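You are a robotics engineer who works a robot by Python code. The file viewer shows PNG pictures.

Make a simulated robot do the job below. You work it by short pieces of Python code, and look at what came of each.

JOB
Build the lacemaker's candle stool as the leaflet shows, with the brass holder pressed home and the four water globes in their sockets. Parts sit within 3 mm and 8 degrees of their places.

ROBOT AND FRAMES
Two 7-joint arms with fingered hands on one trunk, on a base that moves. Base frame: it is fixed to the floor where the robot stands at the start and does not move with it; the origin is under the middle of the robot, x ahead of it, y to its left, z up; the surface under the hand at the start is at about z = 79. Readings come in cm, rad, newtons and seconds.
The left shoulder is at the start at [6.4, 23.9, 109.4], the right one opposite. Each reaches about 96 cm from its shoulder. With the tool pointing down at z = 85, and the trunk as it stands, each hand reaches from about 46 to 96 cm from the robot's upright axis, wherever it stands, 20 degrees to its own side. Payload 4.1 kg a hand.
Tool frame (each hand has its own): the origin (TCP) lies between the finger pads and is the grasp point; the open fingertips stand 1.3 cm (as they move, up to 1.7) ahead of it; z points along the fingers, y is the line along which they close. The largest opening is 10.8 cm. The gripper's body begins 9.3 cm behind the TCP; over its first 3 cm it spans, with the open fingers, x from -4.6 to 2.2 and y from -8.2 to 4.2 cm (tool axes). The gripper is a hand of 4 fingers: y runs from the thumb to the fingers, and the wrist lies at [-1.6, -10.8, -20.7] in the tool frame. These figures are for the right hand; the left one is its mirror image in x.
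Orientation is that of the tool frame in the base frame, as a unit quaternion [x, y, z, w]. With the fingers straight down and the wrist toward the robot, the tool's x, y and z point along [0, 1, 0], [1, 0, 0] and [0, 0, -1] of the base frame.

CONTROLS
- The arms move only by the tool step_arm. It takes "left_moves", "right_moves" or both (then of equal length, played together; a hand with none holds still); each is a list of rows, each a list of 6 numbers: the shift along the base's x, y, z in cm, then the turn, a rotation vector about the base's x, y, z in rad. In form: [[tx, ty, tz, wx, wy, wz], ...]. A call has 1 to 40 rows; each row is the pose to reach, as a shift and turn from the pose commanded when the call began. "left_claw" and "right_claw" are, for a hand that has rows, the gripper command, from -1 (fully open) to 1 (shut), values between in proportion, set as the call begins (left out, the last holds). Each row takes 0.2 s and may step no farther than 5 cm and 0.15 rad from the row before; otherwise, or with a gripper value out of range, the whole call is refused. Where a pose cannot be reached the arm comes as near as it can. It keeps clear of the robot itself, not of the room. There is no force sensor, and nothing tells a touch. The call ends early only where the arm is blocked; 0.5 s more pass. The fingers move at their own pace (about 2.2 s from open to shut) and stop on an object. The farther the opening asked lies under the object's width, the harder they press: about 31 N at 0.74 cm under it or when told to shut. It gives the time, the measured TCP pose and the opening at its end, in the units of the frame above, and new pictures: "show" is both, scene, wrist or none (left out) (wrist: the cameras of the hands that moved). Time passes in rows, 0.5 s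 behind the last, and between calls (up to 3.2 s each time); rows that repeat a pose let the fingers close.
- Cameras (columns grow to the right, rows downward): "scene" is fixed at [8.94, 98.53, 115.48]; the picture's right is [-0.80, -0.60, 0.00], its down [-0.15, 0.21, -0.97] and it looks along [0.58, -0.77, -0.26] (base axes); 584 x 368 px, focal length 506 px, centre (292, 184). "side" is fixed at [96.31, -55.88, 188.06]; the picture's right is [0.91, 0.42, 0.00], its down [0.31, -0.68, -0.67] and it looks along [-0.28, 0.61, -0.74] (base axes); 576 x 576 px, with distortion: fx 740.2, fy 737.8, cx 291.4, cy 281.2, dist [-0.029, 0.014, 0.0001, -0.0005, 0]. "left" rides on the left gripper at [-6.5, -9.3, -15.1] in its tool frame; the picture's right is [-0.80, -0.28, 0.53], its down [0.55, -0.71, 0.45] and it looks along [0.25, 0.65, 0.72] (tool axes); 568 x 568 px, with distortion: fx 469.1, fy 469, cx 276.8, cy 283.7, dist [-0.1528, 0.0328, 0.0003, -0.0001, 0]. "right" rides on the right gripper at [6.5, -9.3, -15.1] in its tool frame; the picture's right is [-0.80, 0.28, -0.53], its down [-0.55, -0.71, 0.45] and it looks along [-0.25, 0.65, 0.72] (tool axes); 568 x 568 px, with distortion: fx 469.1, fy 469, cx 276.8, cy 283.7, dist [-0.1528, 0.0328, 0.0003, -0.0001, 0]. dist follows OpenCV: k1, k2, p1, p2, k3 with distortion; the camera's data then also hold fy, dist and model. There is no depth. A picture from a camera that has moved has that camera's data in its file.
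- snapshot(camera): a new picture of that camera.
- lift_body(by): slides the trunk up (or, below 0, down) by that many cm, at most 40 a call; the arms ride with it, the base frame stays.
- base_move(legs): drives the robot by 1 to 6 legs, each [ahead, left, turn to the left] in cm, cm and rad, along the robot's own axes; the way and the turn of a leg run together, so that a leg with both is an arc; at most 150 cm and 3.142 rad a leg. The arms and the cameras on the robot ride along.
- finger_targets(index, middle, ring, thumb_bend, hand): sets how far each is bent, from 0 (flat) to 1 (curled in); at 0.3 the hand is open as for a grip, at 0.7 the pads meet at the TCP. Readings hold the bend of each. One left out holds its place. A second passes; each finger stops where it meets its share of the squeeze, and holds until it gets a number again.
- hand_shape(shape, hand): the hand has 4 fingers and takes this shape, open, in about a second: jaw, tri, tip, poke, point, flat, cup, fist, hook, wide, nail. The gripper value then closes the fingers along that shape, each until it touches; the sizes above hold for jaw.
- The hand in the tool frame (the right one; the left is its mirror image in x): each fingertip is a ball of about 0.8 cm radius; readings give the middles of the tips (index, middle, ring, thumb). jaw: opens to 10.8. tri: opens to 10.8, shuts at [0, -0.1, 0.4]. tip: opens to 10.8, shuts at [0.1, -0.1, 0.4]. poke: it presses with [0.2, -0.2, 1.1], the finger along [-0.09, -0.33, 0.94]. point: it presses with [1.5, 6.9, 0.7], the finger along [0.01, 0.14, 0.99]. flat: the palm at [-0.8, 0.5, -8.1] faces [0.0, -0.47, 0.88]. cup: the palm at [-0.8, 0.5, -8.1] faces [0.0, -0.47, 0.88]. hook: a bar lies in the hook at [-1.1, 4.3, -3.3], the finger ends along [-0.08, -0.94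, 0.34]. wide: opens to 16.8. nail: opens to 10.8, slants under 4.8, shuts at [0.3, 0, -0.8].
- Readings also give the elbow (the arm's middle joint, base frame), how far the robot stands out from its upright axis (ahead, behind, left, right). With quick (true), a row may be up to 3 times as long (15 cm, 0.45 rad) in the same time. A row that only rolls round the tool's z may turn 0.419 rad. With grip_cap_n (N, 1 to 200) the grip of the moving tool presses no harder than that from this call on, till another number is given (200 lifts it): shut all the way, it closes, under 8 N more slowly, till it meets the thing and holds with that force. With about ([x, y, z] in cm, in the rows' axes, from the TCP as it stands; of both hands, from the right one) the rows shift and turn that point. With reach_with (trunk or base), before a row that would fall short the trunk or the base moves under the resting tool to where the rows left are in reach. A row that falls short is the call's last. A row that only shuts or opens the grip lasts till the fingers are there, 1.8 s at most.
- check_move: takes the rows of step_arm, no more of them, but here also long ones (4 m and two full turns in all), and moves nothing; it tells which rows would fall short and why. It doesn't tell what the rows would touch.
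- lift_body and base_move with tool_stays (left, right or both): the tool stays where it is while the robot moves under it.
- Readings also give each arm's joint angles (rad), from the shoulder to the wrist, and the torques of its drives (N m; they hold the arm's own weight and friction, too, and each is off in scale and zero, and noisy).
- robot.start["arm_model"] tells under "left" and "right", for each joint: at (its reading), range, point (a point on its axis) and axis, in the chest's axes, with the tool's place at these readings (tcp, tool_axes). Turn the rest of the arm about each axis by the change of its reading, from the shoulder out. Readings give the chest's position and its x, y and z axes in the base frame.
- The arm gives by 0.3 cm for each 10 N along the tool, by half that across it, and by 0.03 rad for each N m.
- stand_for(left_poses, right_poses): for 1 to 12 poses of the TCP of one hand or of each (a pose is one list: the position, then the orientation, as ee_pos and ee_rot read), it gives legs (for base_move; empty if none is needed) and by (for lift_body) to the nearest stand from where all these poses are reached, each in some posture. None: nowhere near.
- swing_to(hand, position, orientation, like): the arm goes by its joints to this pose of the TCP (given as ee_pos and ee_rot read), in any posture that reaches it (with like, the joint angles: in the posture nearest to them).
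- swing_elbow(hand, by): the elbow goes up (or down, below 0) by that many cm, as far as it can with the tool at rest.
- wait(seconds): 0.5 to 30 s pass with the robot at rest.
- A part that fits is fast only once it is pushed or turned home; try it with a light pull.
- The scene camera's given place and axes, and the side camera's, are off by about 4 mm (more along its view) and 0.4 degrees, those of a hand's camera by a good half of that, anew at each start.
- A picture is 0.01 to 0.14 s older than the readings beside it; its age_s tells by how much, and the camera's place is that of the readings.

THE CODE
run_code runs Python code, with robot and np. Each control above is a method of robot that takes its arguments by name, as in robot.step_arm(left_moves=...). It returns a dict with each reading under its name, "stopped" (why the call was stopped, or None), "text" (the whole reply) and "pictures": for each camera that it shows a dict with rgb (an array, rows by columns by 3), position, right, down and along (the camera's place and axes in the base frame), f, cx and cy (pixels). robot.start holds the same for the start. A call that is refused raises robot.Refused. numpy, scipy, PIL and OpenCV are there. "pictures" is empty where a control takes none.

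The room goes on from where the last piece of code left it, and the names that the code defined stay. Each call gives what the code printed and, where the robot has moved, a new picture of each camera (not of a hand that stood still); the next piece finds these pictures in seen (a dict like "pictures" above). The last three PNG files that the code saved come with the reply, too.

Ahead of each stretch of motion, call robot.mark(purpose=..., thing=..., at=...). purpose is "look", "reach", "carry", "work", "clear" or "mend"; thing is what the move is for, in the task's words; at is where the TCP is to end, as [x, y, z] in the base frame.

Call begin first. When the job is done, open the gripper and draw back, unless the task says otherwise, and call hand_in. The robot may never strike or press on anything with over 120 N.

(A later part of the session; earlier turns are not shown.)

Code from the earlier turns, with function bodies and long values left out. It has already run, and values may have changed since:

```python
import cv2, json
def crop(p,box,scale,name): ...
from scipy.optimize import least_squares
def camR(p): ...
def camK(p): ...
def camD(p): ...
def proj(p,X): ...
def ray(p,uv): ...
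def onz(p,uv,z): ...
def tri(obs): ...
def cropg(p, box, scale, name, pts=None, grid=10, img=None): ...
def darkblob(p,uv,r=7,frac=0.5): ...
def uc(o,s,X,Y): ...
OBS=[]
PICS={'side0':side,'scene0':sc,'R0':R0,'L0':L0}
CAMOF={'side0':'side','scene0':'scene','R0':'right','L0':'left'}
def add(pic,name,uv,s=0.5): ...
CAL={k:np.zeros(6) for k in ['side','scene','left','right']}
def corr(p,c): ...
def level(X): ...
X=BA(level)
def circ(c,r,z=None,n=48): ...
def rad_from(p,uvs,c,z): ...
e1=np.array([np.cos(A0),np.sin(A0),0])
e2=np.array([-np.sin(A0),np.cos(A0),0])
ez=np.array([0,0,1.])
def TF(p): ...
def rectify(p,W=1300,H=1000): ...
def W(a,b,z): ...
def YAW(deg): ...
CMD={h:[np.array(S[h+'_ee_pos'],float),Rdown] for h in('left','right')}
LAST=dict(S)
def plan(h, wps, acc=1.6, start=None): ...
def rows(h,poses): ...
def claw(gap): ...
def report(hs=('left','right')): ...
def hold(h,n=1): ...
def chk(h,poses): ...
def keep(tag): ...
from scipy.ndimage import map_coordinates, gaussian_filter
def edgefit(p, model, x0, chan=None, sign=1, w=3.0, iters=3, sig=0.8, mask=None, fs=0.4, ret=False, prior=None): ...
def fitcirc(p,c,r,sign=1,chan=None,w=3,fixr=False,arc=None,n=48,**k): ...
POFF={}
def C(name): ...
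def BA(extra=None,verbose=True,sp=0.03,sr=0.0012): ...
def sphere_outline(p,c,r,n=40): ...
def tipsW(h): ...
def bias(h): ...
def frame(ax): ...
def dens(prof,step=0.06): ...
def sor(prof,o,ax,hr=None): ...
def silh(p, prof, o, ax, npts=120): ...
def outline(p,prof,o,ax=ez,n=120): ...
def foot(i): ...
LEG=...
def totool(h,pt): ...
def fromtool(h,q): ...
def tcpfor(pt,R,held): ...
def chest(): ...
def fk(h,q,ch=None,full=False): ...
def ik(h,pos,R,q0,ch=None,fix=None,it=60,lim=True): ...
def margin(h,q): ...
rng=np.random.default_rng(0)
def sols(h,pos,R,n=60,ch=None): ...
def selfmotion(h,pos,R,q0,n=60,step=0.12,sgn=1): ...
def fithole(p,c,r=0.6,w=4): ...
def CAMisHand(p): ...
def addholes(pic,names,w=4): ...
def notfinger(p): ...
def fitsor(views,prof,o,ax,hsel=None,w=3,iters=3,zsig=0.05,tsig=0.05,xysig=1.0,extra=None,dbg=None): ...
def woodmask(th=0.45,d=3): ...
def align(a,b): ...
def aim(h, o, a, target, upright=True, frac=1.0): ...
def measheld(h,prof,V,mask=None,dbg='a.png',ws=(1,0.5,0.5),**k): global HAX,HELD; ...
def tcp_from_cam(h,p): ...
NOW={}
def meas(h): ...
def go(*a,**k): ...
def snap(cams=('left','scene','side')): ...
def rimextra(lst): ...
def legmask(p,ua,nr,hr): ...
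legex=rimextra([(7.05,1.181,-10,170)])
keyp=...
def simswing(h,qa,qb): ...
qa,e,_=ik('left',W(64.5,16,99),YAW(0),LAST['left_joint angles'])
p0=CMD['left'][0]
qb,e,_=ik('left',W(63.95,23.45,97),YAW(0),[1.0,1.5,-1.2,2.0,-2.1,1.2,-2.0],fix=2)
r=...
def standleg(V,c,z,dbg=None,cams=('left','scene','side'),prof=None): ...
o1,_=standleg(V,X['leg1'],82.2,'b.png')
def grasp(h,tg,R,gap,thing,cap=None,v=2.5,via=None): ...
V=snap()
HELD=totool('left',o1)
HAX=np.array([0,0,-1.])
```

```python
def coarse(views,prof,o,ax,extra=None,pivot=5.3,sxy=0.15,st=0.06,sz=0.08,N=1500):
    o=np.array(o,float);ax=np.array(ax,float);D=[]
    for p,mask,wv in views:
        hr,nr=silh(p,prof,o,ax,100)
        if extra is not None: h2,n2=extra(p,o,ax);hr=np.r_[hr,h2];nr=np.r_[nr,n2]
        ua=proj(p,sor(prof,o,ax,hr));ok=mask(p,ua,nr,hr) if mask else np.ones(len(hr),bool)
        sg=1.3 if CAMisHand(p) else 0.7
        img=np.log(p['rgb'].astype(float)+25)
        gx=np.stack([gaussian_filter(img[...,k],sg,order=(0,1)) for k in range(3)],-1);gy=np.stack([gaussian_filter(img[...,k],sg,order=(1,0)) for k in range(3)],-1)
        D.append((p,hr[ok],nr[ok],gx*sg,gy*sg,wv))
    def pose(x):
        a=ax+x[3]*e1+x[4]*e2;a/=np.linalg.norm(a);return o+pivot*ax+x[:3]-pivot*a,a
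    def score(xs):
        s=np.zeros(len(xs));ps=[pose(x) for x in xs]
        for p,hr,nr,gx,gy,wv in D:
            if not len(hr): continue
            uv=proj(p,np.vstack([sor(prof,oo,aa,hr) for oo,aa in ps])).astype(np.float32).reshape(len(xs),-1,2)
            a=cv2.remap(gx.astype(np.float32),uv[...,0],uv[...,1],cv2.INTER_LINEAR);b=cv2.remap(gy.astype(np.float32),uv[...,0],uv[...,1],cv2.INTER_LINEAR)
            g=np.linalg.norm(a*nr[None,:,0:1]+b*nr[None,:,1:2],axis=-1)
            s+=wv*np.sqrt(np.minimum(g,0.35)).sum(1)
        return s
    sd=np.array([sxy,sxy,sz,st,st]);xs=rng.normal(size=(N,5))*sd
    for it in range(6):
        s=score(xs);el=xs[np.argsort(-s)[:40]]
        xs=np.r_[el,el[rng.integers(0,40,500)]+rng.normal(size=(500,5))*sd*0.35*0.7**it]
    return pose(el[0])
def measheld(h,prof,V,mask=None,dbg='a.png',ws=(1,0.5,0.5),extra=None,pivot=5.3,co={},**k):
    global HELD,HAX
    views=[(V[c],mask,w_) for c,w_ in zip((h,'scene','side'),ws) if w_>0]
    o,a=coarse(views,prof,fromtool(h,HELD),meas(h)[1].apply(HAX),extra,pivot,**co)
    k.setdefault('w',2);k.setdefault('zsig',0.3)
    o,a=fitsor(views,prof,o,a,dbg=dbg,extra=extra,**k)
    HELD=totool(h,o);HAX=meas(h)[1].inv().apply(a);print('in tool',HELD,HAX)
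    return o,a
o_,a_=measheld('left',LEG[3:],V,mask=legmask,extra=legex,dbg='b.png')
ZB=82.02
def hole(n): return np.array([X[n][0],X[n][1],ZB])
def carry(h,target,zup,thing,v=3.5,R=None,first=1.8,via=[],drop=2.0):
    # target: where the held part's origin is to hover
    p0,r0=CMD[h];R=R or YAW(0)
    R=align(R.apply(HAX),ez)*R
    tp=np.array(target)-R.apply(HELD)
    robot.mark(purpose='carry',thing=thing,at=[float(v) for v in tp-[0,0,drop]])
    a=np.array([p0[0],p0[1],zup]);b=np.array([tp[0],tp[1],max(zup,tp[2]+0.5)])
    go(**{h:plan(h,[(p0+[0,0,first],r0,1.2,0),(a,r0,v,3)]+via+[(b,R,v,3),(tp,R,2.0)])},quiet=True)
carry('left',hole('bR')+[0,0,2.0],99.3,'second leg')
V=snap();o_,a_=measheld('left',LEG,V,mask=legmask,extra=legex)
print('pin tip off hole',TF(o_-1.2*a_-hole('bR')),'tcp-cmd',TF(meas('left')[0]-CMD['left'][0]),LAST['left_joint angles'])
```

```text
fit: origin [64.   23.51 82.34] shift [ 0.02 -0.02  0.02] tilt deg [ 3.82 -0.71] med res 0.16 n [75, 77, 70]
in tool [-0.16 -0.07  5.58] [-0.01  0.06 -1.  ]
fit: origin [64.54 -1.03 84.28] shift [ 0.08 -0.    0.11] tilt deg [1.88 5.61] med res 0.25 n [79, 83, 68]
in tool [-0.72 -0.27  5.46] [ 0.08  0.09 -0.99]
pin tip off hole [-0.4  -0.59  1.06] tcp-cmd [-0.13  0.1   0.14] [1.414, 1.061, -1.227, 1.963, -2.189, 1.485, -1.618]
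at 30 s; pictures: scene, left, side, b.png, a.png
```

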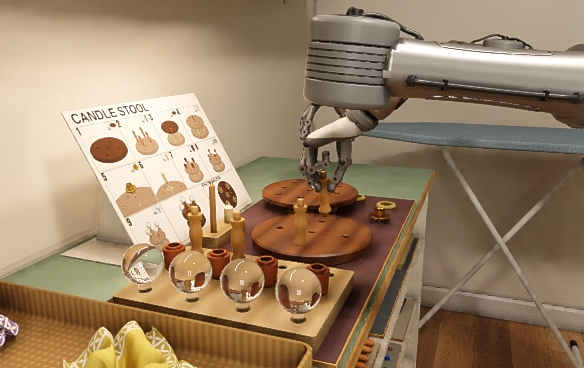

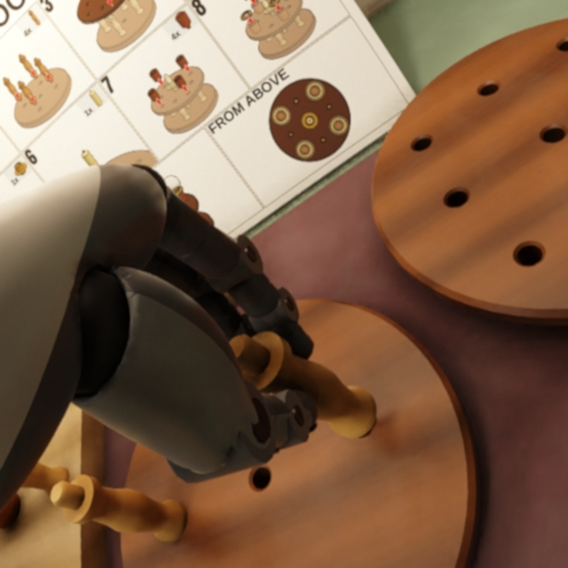

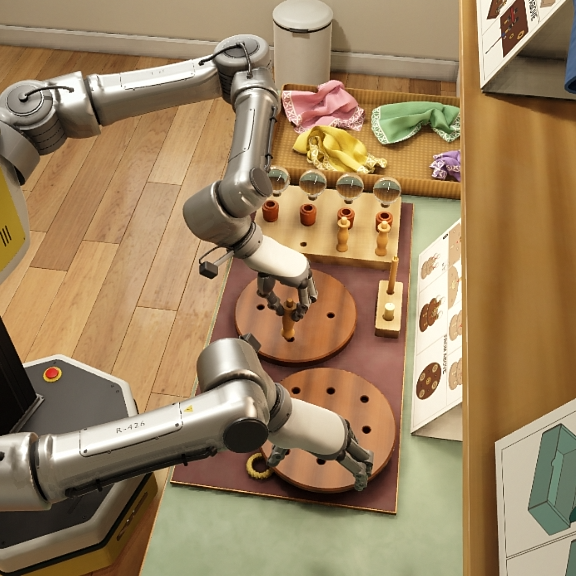

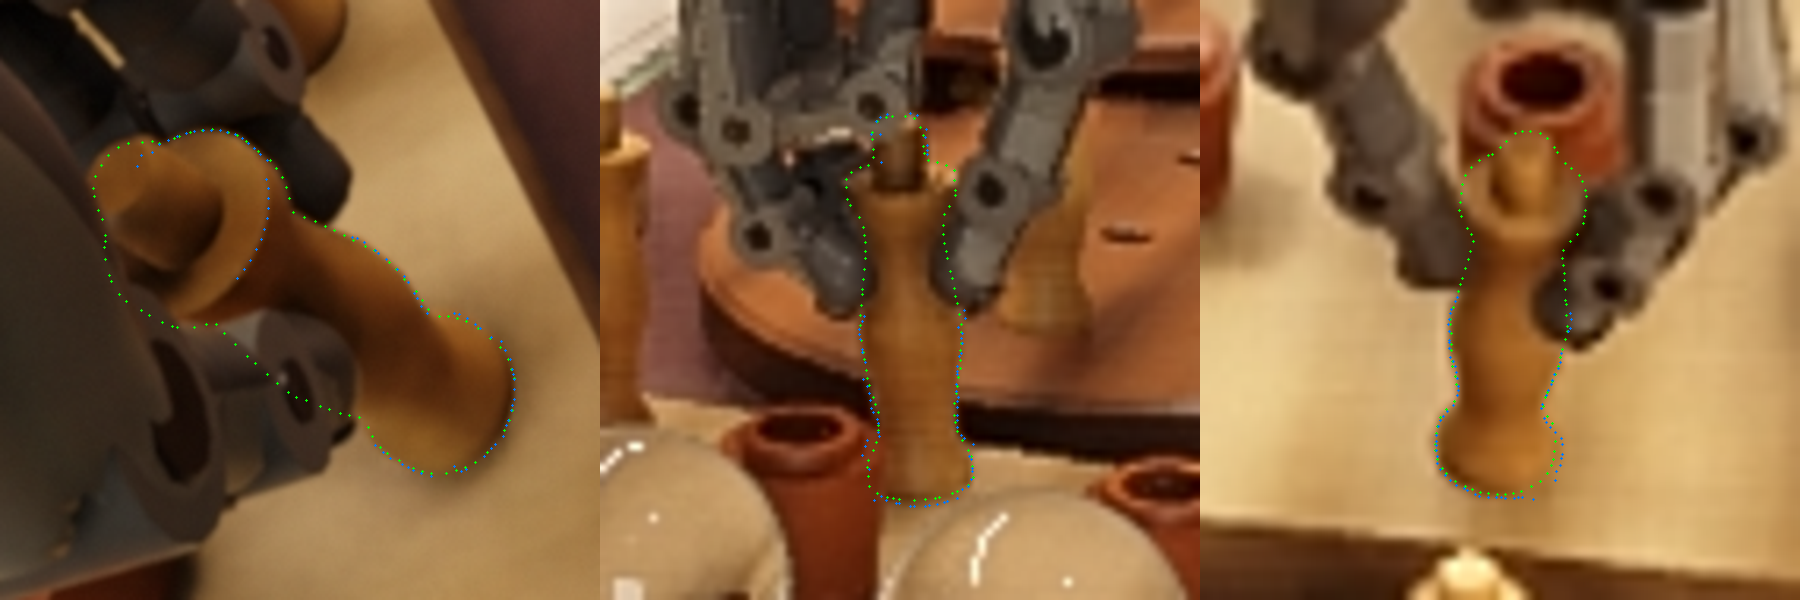

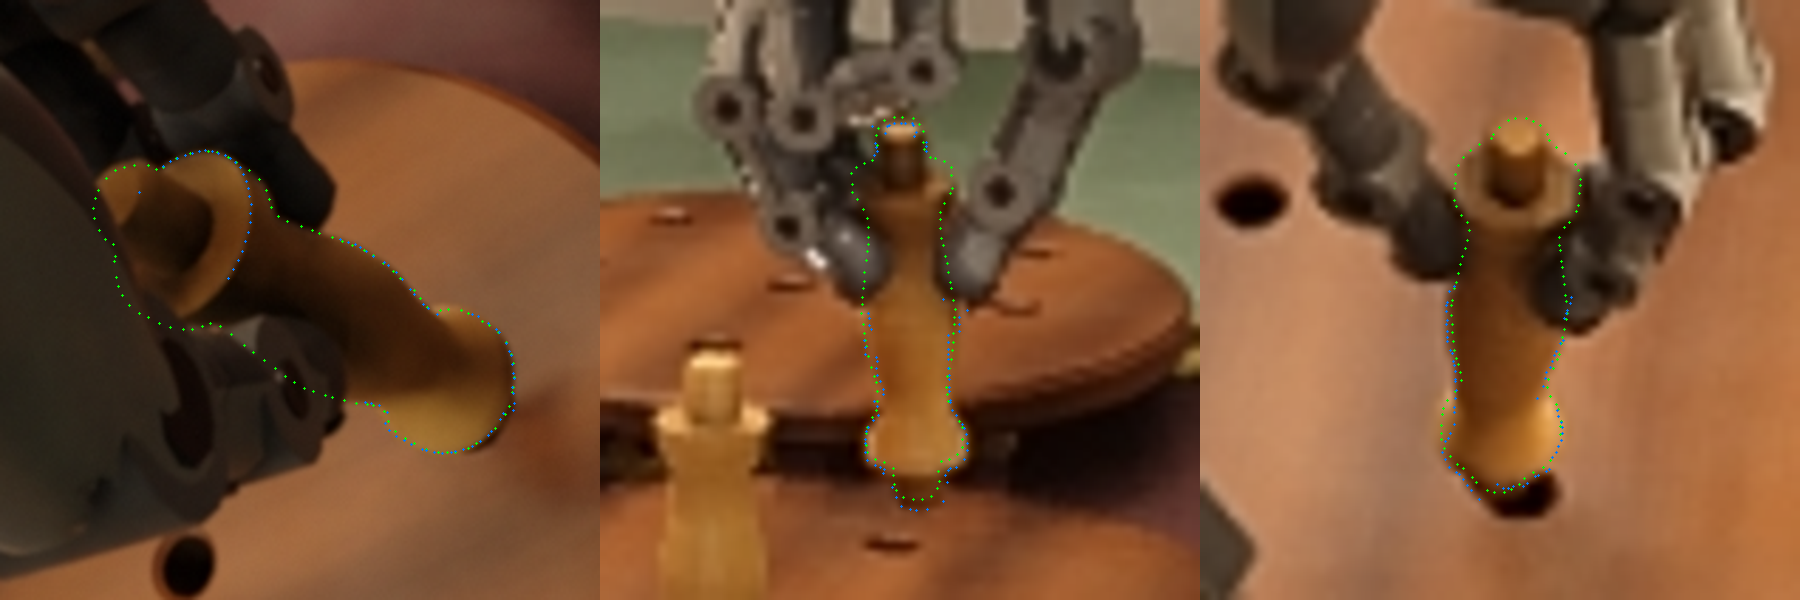

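```python
tag=V['tag'];addholes('L'+tag,['bC','t0','t1','t2','t4','t5'])
X.update(BA(level,sp=0.07,sr=0.0015))
for n in ['bC','bF','bL','bR','bN','t4','leg2','leg3']: print(n,TF(X[n]))
def refresh(V):
    for c in V:
        if c!='tag': V[c]=C({'left':'L','right':'R'}.get(c,c)+V['tag'])
refresh(V);o_,a_=measheld('left',LEG,V,mask=legmask,extra=legex,co=dict(sxy=0.08,st=0.03,sz=0.15))
print('pin tip off hole',TF(o_-1.2*a_-hole('bR')))
```

```text
L16 bC [0.95 0.15 0.  ] 0.819 0.1
L16 t0 [ 0.14 -0.03  0.  ] 0.596 0.09
L16 t1 [ 0.15 -0.04  0.  ] 0.584 0.15
L16 t2 [ 0.18 -0.03  0.  ] 0.571 0.21
L16 t4 [ 0.13 -0.05  0.  ] 0.586 0.22
L16 t5 [ 0.17 -0.04  0.  ] 0.546 0.3
rms 1.3422583636005396
side [-0.06 -0.08 -0.42] [ 0.01 -0.21  0.14]
scene [-0.37 -0.05 -0.35] [0.12 0.17 0.01]
left [ 0.04 -0.09  0.15] [ 0.05 -0.01  0.35]
right [0.03 0.09 0.08] [ 0.    0.01 -0.01]
L0 [ 0.04  0.01 -0.03] [-0.01 -0.06 -0.07]
R0 [0.02 0.05 0.02] [ 0.03 -0.02  0.01]
L1 [-0.04 -0.06 -0.01] [-0.04  0.03  0.06]
L2 [-0.   -0.05 -0.01] [-0.04 -0.01  0.01]
L3 [0.04 0.03 0.05] [ 0.04  0.02 -0.12]
R1 [-0.02 -0.03 -0.01] [-0.03  0.02 -0.01]
L11 [-0.1  -0.09  0.11] [-0.04  0.06  0.01]
L16 [ 0.07  0.24 -0.09] [ 0.11 -0.05  0.64]
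bC [64.94  6.08 81.98]
bF [71.5   6.08 81.98]
bL [64.9  12.65 81.97]
bR [64.89 -0.49 81.96]
bN [58.3   6.1  81.97]
t4 [ 73.34 -17.9   83.15]
leg2 [71.74 23.54 90.48]
leg3 [79.53 23.52 90.47]
fit: origin [64.34 -0.97 83.94] shift [-0.02 -0.03  0.  ] tilt deg [2.4  6.39] med res 0.25 n [78, 87, 56]
in tool [-0.66 -0.49  5.78] [ 0.1   0.1  -0.99]
pin tip off hole [-0.6  -0.62  0.73]
at 30 s; pictures: a.png
```

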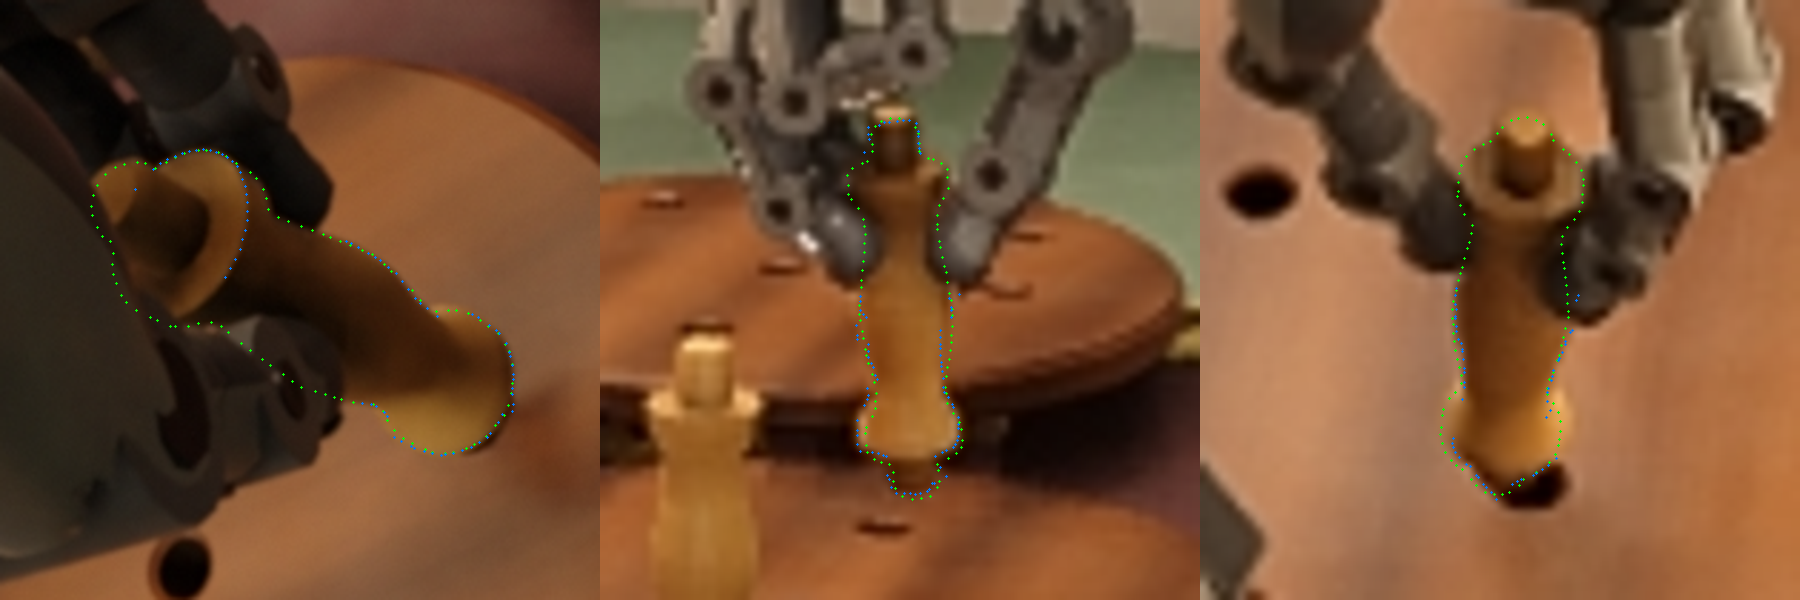

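```python
def fithole(p,c,r=0.6,w=4):
    c2=np.array(c,float);rad=int(np.ceil(p['f']*1.1/np.linalg.norm(c2-p['position'])))+2
    q=dict(p);q['rgb']=np.minimum(p['rgb'],95) if CAMisHand(p) else p['rgb']
    # coarse: best ring contrast within 0.45 cm
    g=gaussian_filter(np.log(p['rgb'][...,0].astype(float)+10),0.8)
    best=None
    offs=[(a,b) for a in np.arange(-.45,.46,.05) for b in np.arange(-.45,.46,.05)]
    cin=circ([0,0,0],0.45,n=20);cout=circ([0,0,0],0.85,n=20)
    O=c2+np.c_[offs,np.zeros(len(offs))]
    ui=proj(p,(O[:,None]+cin).reshape(-1,3));uo=proj(p,(O[:,None]+cout).reshape(-1,3))
    s=(map_coordinates(g,uo.T[::-1],order=1,mode='nearest')-map_coordinates(g,ui.T[::-1],order=1,mode='nearest')).reshape(len(O),-1).mean(1)
    return fitcirc(q,O[s.argmax()],r,w=min(w,rad/4))
def addholes(pic,names,w=4):
    p=corr(PICS[pic],CAL[CAMOF[pic]])
    for n in names:
        OBS[:]=[o for o in OBS if not(o[0]==pic and o[1]==n)]
        try:
            c,r_,rms=fithole(p,X[n],w=w);ok=0.45<r_<0.72 and rms<0.45
            print(pic,n,TF(c-X[n]),round(r_,3),round(rms,2),'' if ok else 'REJECT')
            if ok: add(pic,n,proj(p,c)[0],0.3)
        except Exception as e: print(pic,n,'failed')
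addholes('L'+tag,['bC','t0','t1','t2','t4','t5'])
X.update(BA(level,sp=0.07,sr=0.0015))
for n in ['bC','bF','bL','bR','bN','t4','leg2','leg3']: print(n,TF(X[n]))
refresh(V);o_,a_=measheld('left',LEG,V,mask=legmask,extra=legex,co=dict(sxy=0.1,st=0.03,sz=0.15))
print('pin tip off hole',TF(o_-1.2*a_-hole('bR')))
```

```text
L16 bC [ 0.   -0.02  0.  ] 0.578 0.08 
L16 t0 [ 0.19 -0.02  0.  ] 0.596 0.09 
L16 t1 [ 0.18 -0.07  0.  ] 0.585 0.18 
L16 t2 [ 0.19 -0.08  0.  ] 0.571 0.21 
L16 t4 [ 0.14 -0.05  0.  ] 0.586 0.23 
L16 t5 [ 0.17 -0.08  0.  ] 0.547 0.33 
rms 0.33338706137443685
side [ 0.04 -0.05 -0.34] [-0.01 -0.15  0.1 ]
scene [-0.32  0.02 -0.32] [ 0.06  0.16 -0.01]
left [ 0.02 -0.06  0.08] [-0.02 -0.04  0.25]
right [0.01 0.08 0.08] [ 0.08 -0.04 -0.11]
L0 [ 0.05  0.01 -0.02] [ 0.   -0.06 -0.04]
R0 [0.03 0.03 0.02] [ 0.04 -0.04 -0.03]
L1 [-0.03 -0.03 -0.02] [-0.03  0.03  0.06]
L2 [ 0.   -0.02 -0.03] [-0.03 -0.01 -0.  ]
L3 [0.04 0.03 0.03] [ 0.06 -0.01  0.01]
R1 [-0.02 -0.01 -0.01] [-0.01  0.03  0.  ]
L11 [-0.09 -0.07  0.04] [-0.04  0.05  0.  ]
L16 [ 0.02  0.06 -0.  ] [ 0.04 -0.02  0.03]
bC [64.83  6.06 81.99]
bF [71.43  6.05 81.99]
bL [64.83 12.64 81.98]
bR [64.84 -0.52 81.98]
bN [58.25  6.07 82.  ]
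t4 [ 73.29 -17.91  83.21]
leg2 [71.69 23.52 90.5 ]
leg3 [79.49 23.48 90.49]
fit: origin [64.42 -0.97 84.24] shift [-0.02 -0.04  0.03] tilt deg [1.98 5.69] med res 0.2 n [79, 89, 59]
in tool [-0.66 -0.4   5.49] [ 0.09  0.09 -0.99]
pin tip off hole [-0.46 -0.57  1.02]
at 30 s; pictures: a.png
```

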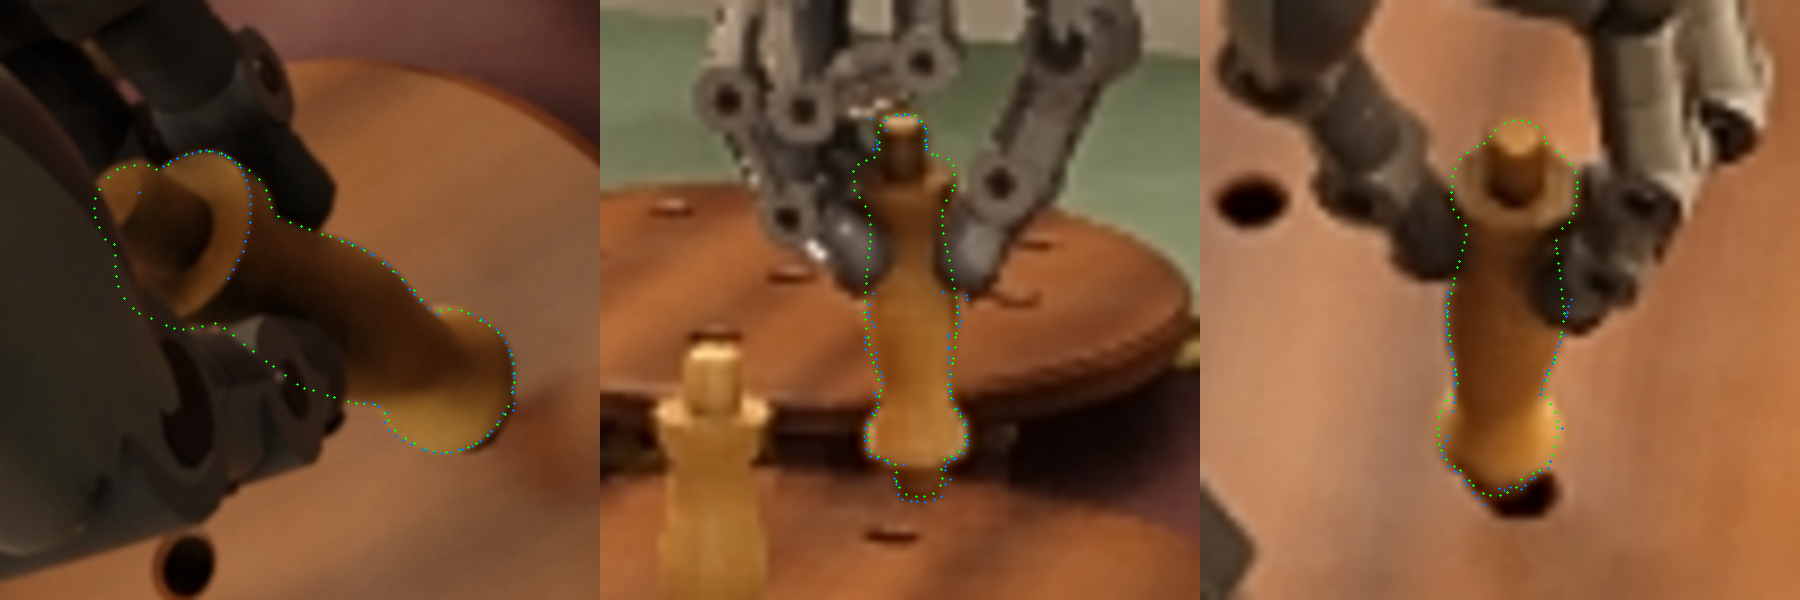

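```python
def register(V,h,names):
    k={'left':'L','right':'R'}[h]+V['tag'];p=corr(PICS[k],CAL[h]);obs=[]
    for n in names:
        c0=X[n];u=proj(p,c0)[0]
        if (u<14).any() or (u>553).any(): continue
        try: c,r_,rms=fithole(p,c0)
        except Exception: continue
        if 0.5<r_<0.68 and rms<0.35 and np.linalg.norm(c-c0)<0.4: obs.append((n,c0,proj(p,c)[0]))
    if obs:
        f=lambda x: np.r_[((proj(corr(p,x),[o[1] for o in obs])-[o[2] for o in obs])/0.4).ravel(),x/np.array([.07]*3+[.0015]*3)]
        r=least_squares(f,np.zeros(6),loss='soft_l1',f_scale=2);POFF[k]=r.x;V[h]=C(k)
        print('registered on',[o[0] for o in obs],r.x[:3],np.degrees(r.x[3:]),'res',np.abs(r.fun[:-6]).max().round(1))
BH=['bC','bF','bN','bR']+[f't{i}' for i in range(9)]
tp,tr_=aim('left',o_,a_,hole('bR')+[0,0,1.6])
go(left=plan('left',[(tp,tr_,1.0)]),quiet=True)
V=snap();register(V,'left',[n for n in BH if n!='bR']);o_,a_=measheld('left',LEG,V,mask=legmask,extra=legex,co=dict(sxy=0.1,st=0.03,sz=0.1))
d=TF(o_-1.2*a_-hole('bR'));print('pin tip off hole',d)
def lower(h,o,a,target,over,v=0.5,upright=True,frac=1.0):
    # over: height of the origin above target at which the sideways correction is complete
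    tp,tr_=aim(h,o,a,target,upright,frac);dz=o[2]-target[2]
    go(**{h:plan(h,[(tp+[0,0,min(over,dz)],tr_,0.35,0.1),(tp,None,v)])},quiet=True)
if np.linalg.norm(d[:2])<0.3:
    lower('left',o_,a_,hole('bR'),1.4,frac=0.6)
    V=snap();register(V,'left',[n for n in BH if n!='bR']);o_,a_=measheld('left',LEG[3:],V,mask=legmask,extra=legex,dbg='b.png',co=dict(sxy=0.1,st=0.03,sz=0.2))
    print('foot off place',TF(o_-hole('bR')))
```

```text
registered on ['bC', 't0', 't1', 't2'] [-0.06 -0.02  0.03] [0.   0.04 0.02] res 0.2
fit: origin [64.91 -0.57 83.62] shift [-0.01 -0.05  0.07] tilt deg [ 0.73 -0.69] med res 0.15 n [79, 82, 67]
in tool [-0.62 -0.34  5.38] [ 0.08  0.11 -0.99]
pin tip off hole [ 0.05 -0.03  0.4 ]
registered on ['bC', 't0', 't1', 't2', 't4'] [-0.1  -0.01  0.04] [ 0.02  0.06 -0.02] res 0.5
fit: origin [64.83 -0.59 82.14] shift [0.   0.   0.02] tilt deg [ 0.66 -0.88] med res 0.19 n [81, 84, 70]
in tool [-0.52 -0.37  5.33] [ 0.07  0.11 -0.99]
foot off place [-0.01 -0.07  0.12]
at 33 s; pictures: scene, left, side, a.png, b.png
```

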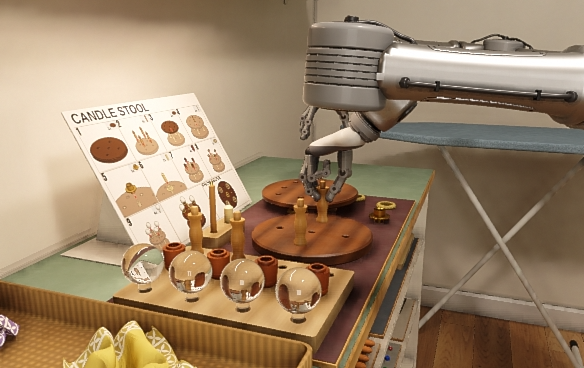

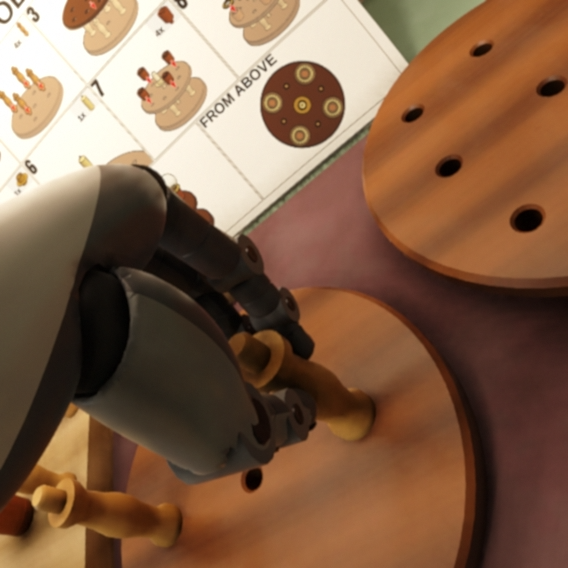

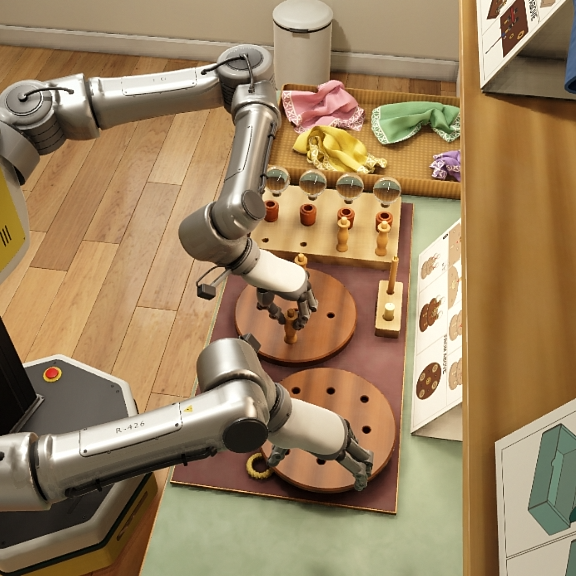

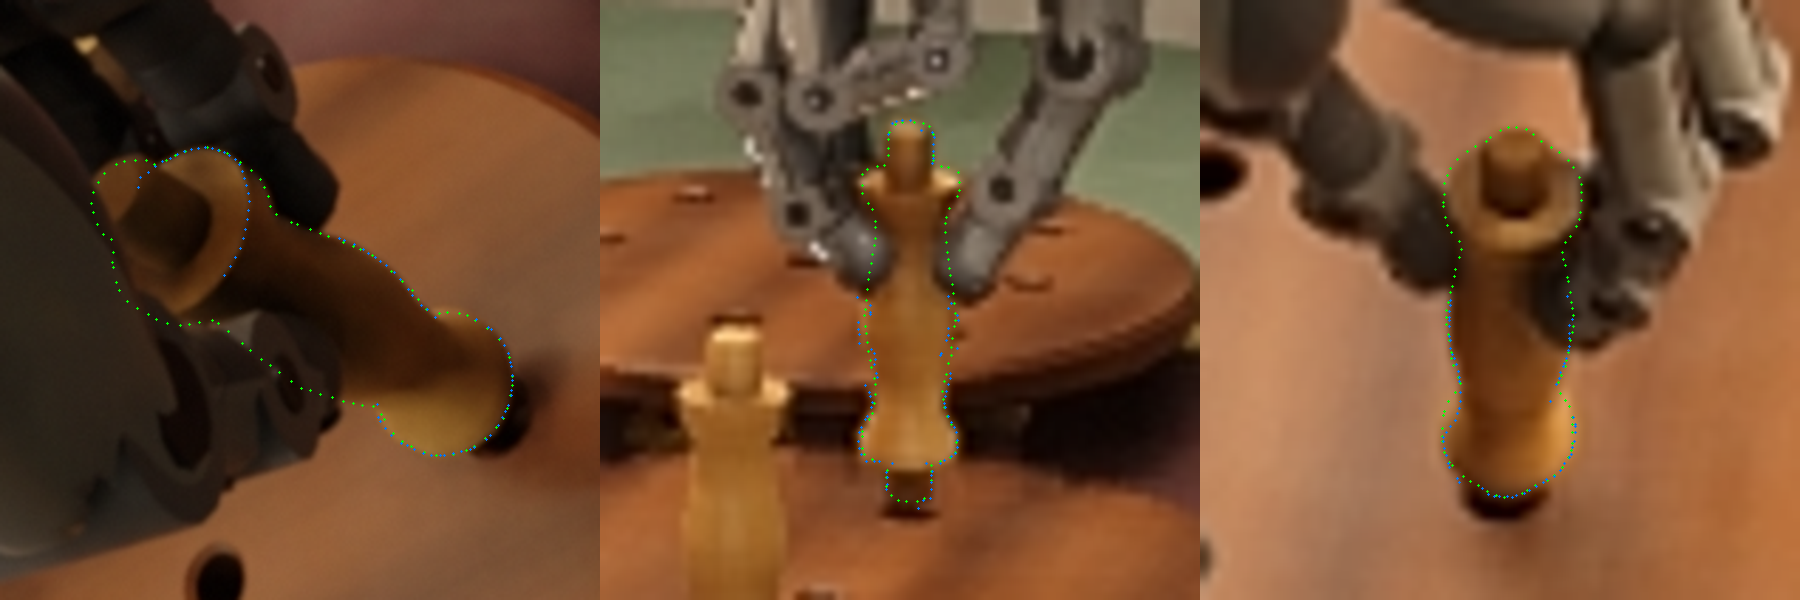

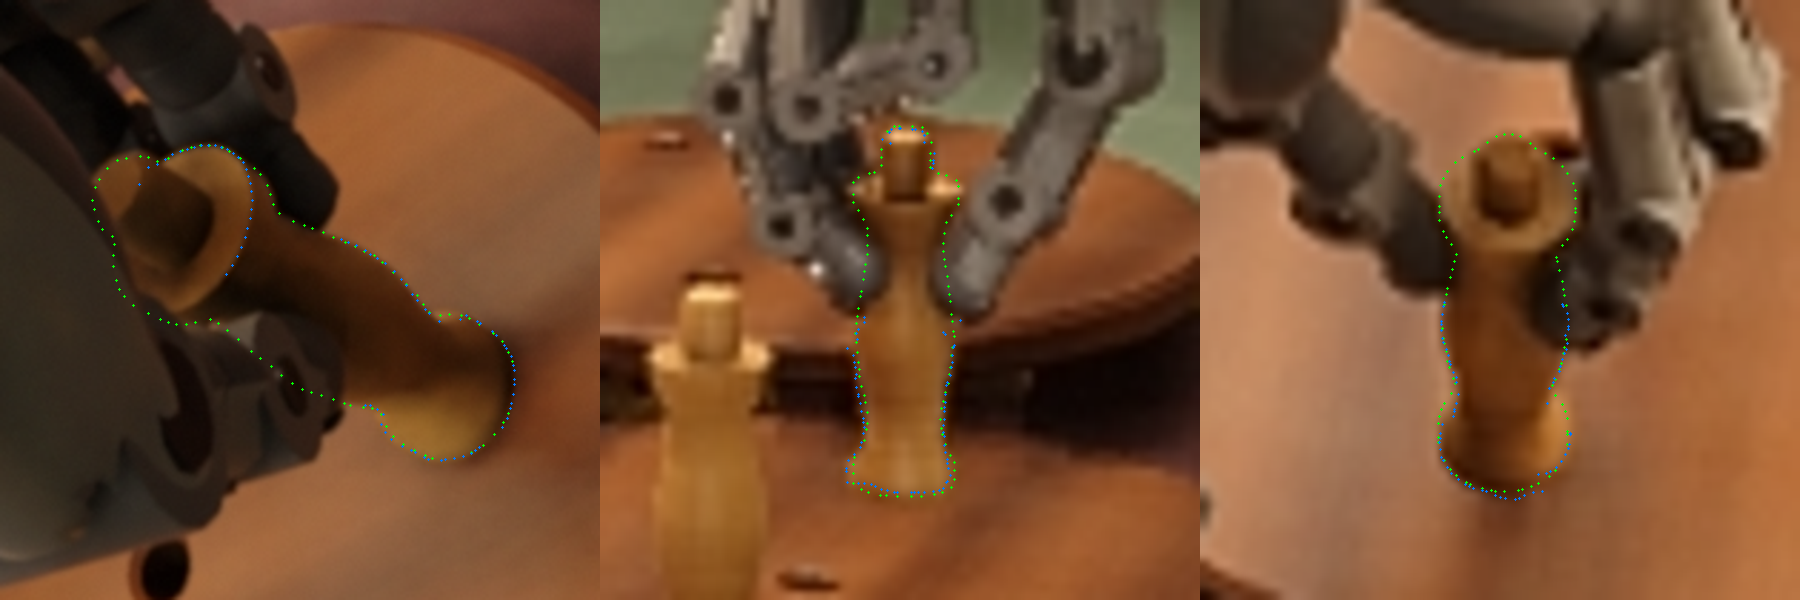

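```python
ZB=82.06
def leaning(ax,yaw=0):
    R=YAW(yaw);ax=np.array(ax,float);ax/=np.linalg.norm(ax);return align(R.apply(ax),ez)*R
def clear_to(h,tg,R,zup,opengap,thing,nxt,wait=3,first=3.0,hover=4.5,v=3.5,via=[]):
    p0,r0=CMD[h]
    robot.mark(purpose='clear',thing=thing,at=[float(x) for x in p0+[0,0,first]])
    go(**{h:hold(h,wait)+plan(h,[(p0+[0,0,first],r0,1.8)]),h[0]+'gap':opengap},quiet=True)
    robot.mark(purpose='reach',thing=nxt,at=[float(x) for x in tg])
    p1=CMD[h][0]
    go(**{h:plan(h,[(np.array([p1[0],p1[1],max(zup,p1[2]+0.3)]),r0,v,2.5)]+via+[(np.array([tg[0],tg[1],max(zup,tg[2]+hover)]),R,v,2.5),(tg+[0,0,1.5],R,2.2,0),(tg,R,1.2)])},quiet=True)
def close(h,tg,gap,cap=None,n=1):
    V=snap((h,));e=meas(h)[0]-tg;print('at grasp, off by',TF(e))
    assert np.linalg.norm(e)<0.5
    k=0.6 if np.linalg.norm(e)>0.2 else 0
    go(**{h:[(CMD[h][0]-k*e,CMD[h][1])]*n,h[0]+'gap':gap},cap=cap)
LAX=np.array([0.06,0.07,-1]);LAX/=np.linalg.norm(LAX)
def leggrasp(i):
    R=leaning(LAX);c=np.array([*X[f'leg{i}'][:2],87.45]);return c-R.apply([-0.05,0.05,0.35]),R
tg,R=leggrasp(2)
clear_to('left',tg,R,93.5,4.6,'second leg','third leg')
close('left',tg,0.7)
HELD=totool('left',[*X['leg2'][:2],82.25]);HAX=LAX.copy()
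V=snap();o_,a_=measheld('left',LEG[3:],V,mask=legmask,extra=legex,dbg='b.png')
```

```text
at grasp, off by [-0.12  0.04  0.08]
t 39.9 rows 1
left table [71.6  23.62 87.75] err [-0.01  0.08 -0.05] rot err deg [-0.06  0.07 -0.01] gap 1.11
   tips [[-1.09, 1.43, 0.47], [0.96, 0.98, 0.3], [2.68, -0.72, -6.49], [0.03, -1.31, 0.26]] torq [17.23, 11.57, 9.61, -0.84, 0.3, -0.39, -0.01]
fit: origin [71.66 23.45 82.15] shift [ 0.01  0.01 -0.04] tilt deg [ 1.97 -0.75] med res 0.22 n [77, 75, 72]
in tool [-0.46 -0.22  5.74] [ 0.05  0.1  -0.99]
at 40 s; pictures: scene, left, side, b.png
```

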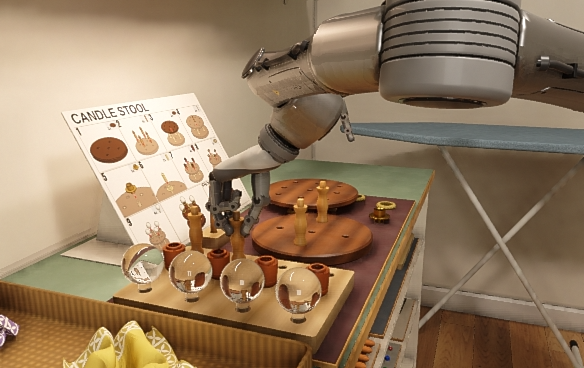

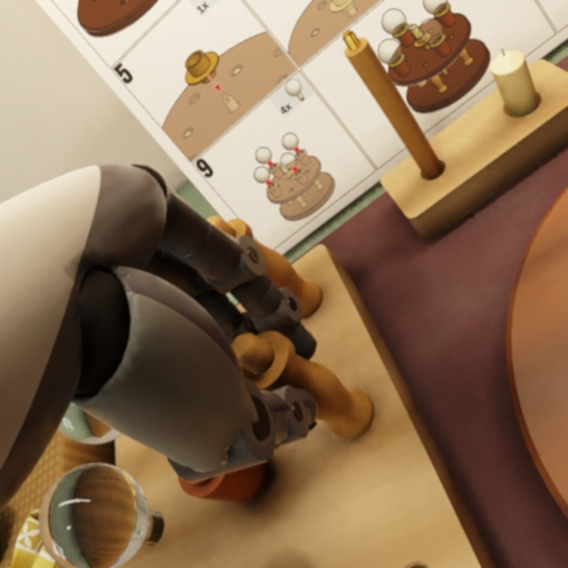

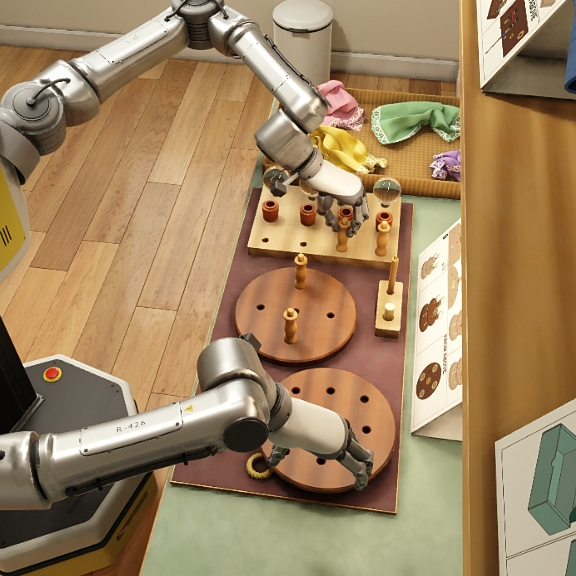

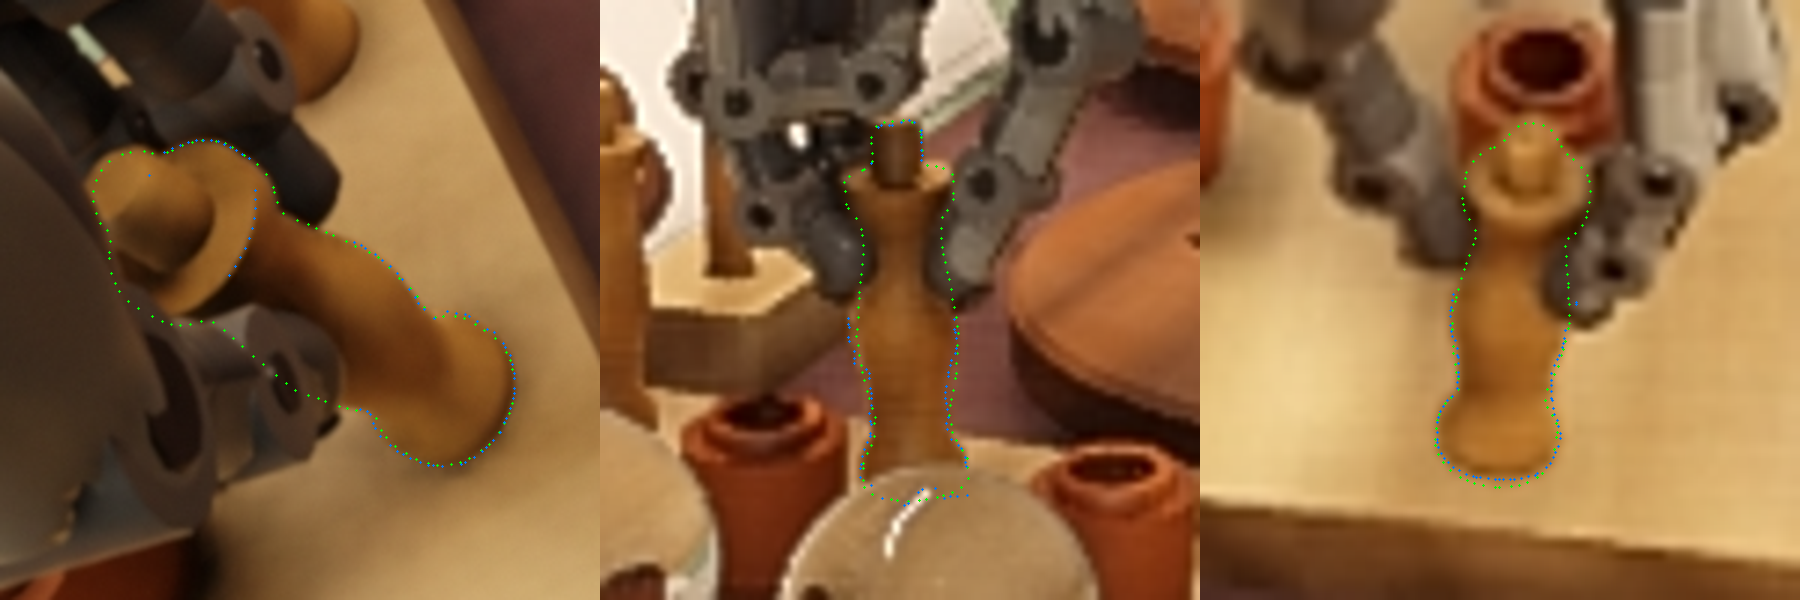

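```python
carry('left',hole('bN')+[0,0,1.9],99.3,'third leg')
V=snap();register(V,'left',[n for n in BH if n not in('bR','bN')]);o_,a_=measheld('left',LEG,V,mask=legmask,extra=legex)
d=TF(o_-1.2*a_-hole('bN'));print('pin tip off hole',d)
```

```text
registered on ['bC', 'bF'] [-0.   -0.01 -0.01] [-0.02 -0.   -0.  ] res 0.3
fit: origin [57.76  5.91 84.19] shift [-0.   -0.   -0.01] tilt deg [1.71 1.97] med res 0.19 n [81, 81, 69]
in tool [-0.7  -0.44  5.54] [ 0.08  0.12 -0.99]
pin tip off hole [-0.53 -0.2   0.93]
at 44 s; pictures: scene, left, side, a.png
```

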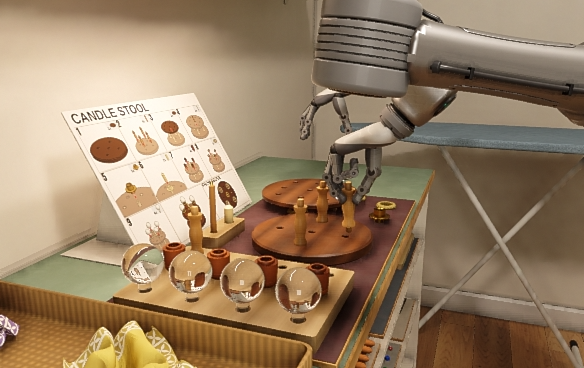

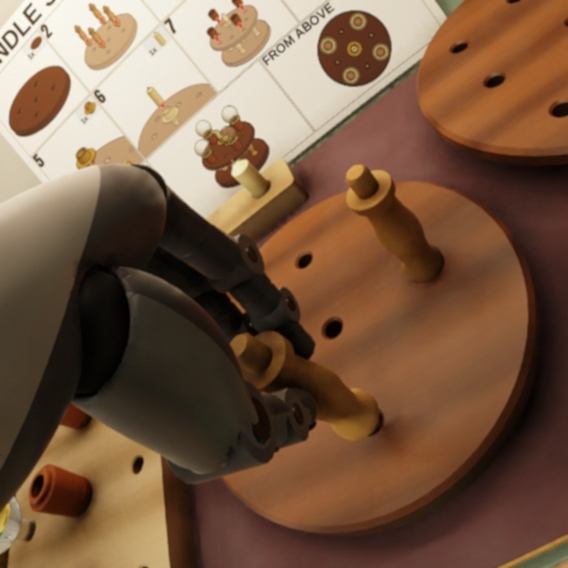

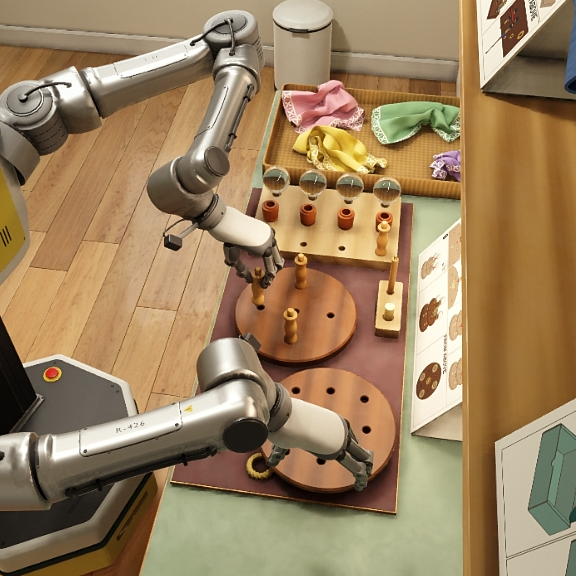

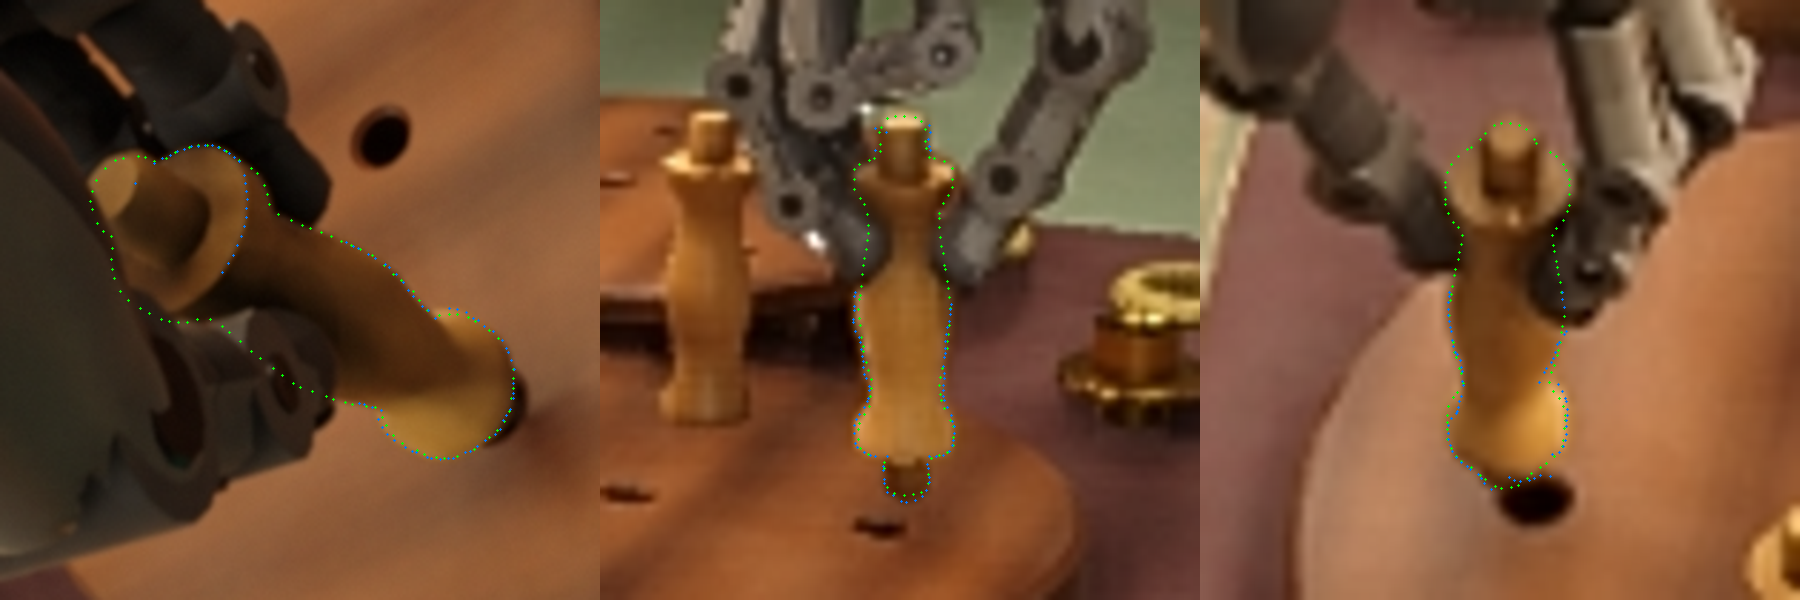

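```python
def seatleg(n,used):
    global o_,a_,V
    names=[m for m in BH if m not in used]
    d=TF(o_-1.2*a_-hole(n))
    if np.linalg.norm(d[:2])>0.3:
        tp,tr_=aim('left',o_,a_,hole(n)+[0,0,1.55]);go(left=plan('left',[(tp,tr_,1.0)]),quiet=True)
        V=snap();register(V,'left',names);o_,a_=measheld('left',LEG,V,mask=legmask,extra=legex,co=dict(sxy=0.1,st=0.03,sz=0.1))
        d=TF(o_-1.2*a_-hole(n));print('pin tip off hole',d)
    assert np.linalg.norm(d[:2])<0.3
    lower('left',o_,a_,hole(n),1.45,frac=0.6)
    V=snap();register(V,'left',names);o_,a_=measheld('left',LEG[3:],V,mask=legmask,extra=legex,dbg='b.png',co=dict(sxy=0.1,st=0.03,sz=0.2))
    d=TF(o_-hole(n));print('foot off place',d);return d
seatleg('bN',['bR','bN']);
```

```text
registered on ['bC', 'bF'] [-0.07  0.02  0.01] [ 0.02  0.05 -0.  ] res 0.2
fit: origin [58.38  5.95 83.55] shift [-0.   -0.03  0.  ] tilt deg [-0.42  0.5 ] med res 0.19 n [82, 77, 63]
in tool [-0.62 -0.41  5.57] [ 0.09  0.12 -0.99]
pin tip off hole [ 0.14 -0.13  0.29]
registered on ['bC', 'bF'] [-0.01 -0.06  0.01] [-0.04  0.01  0.  ] res 0.3
fit: origin [58.24  6.09 82.16] shift [-0.01 -0.02  0.01] tilt deg [0.68 0.7 ] med res 0.19 n [82, 85, 71]
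in tool [-0.81 -0.45  5.51] [ 0.1   0.13 -0.99]
foot off place [-0.    0.02  0.1 ]
at 46 s; pictures: scene, left, side, a.png, b.png
```

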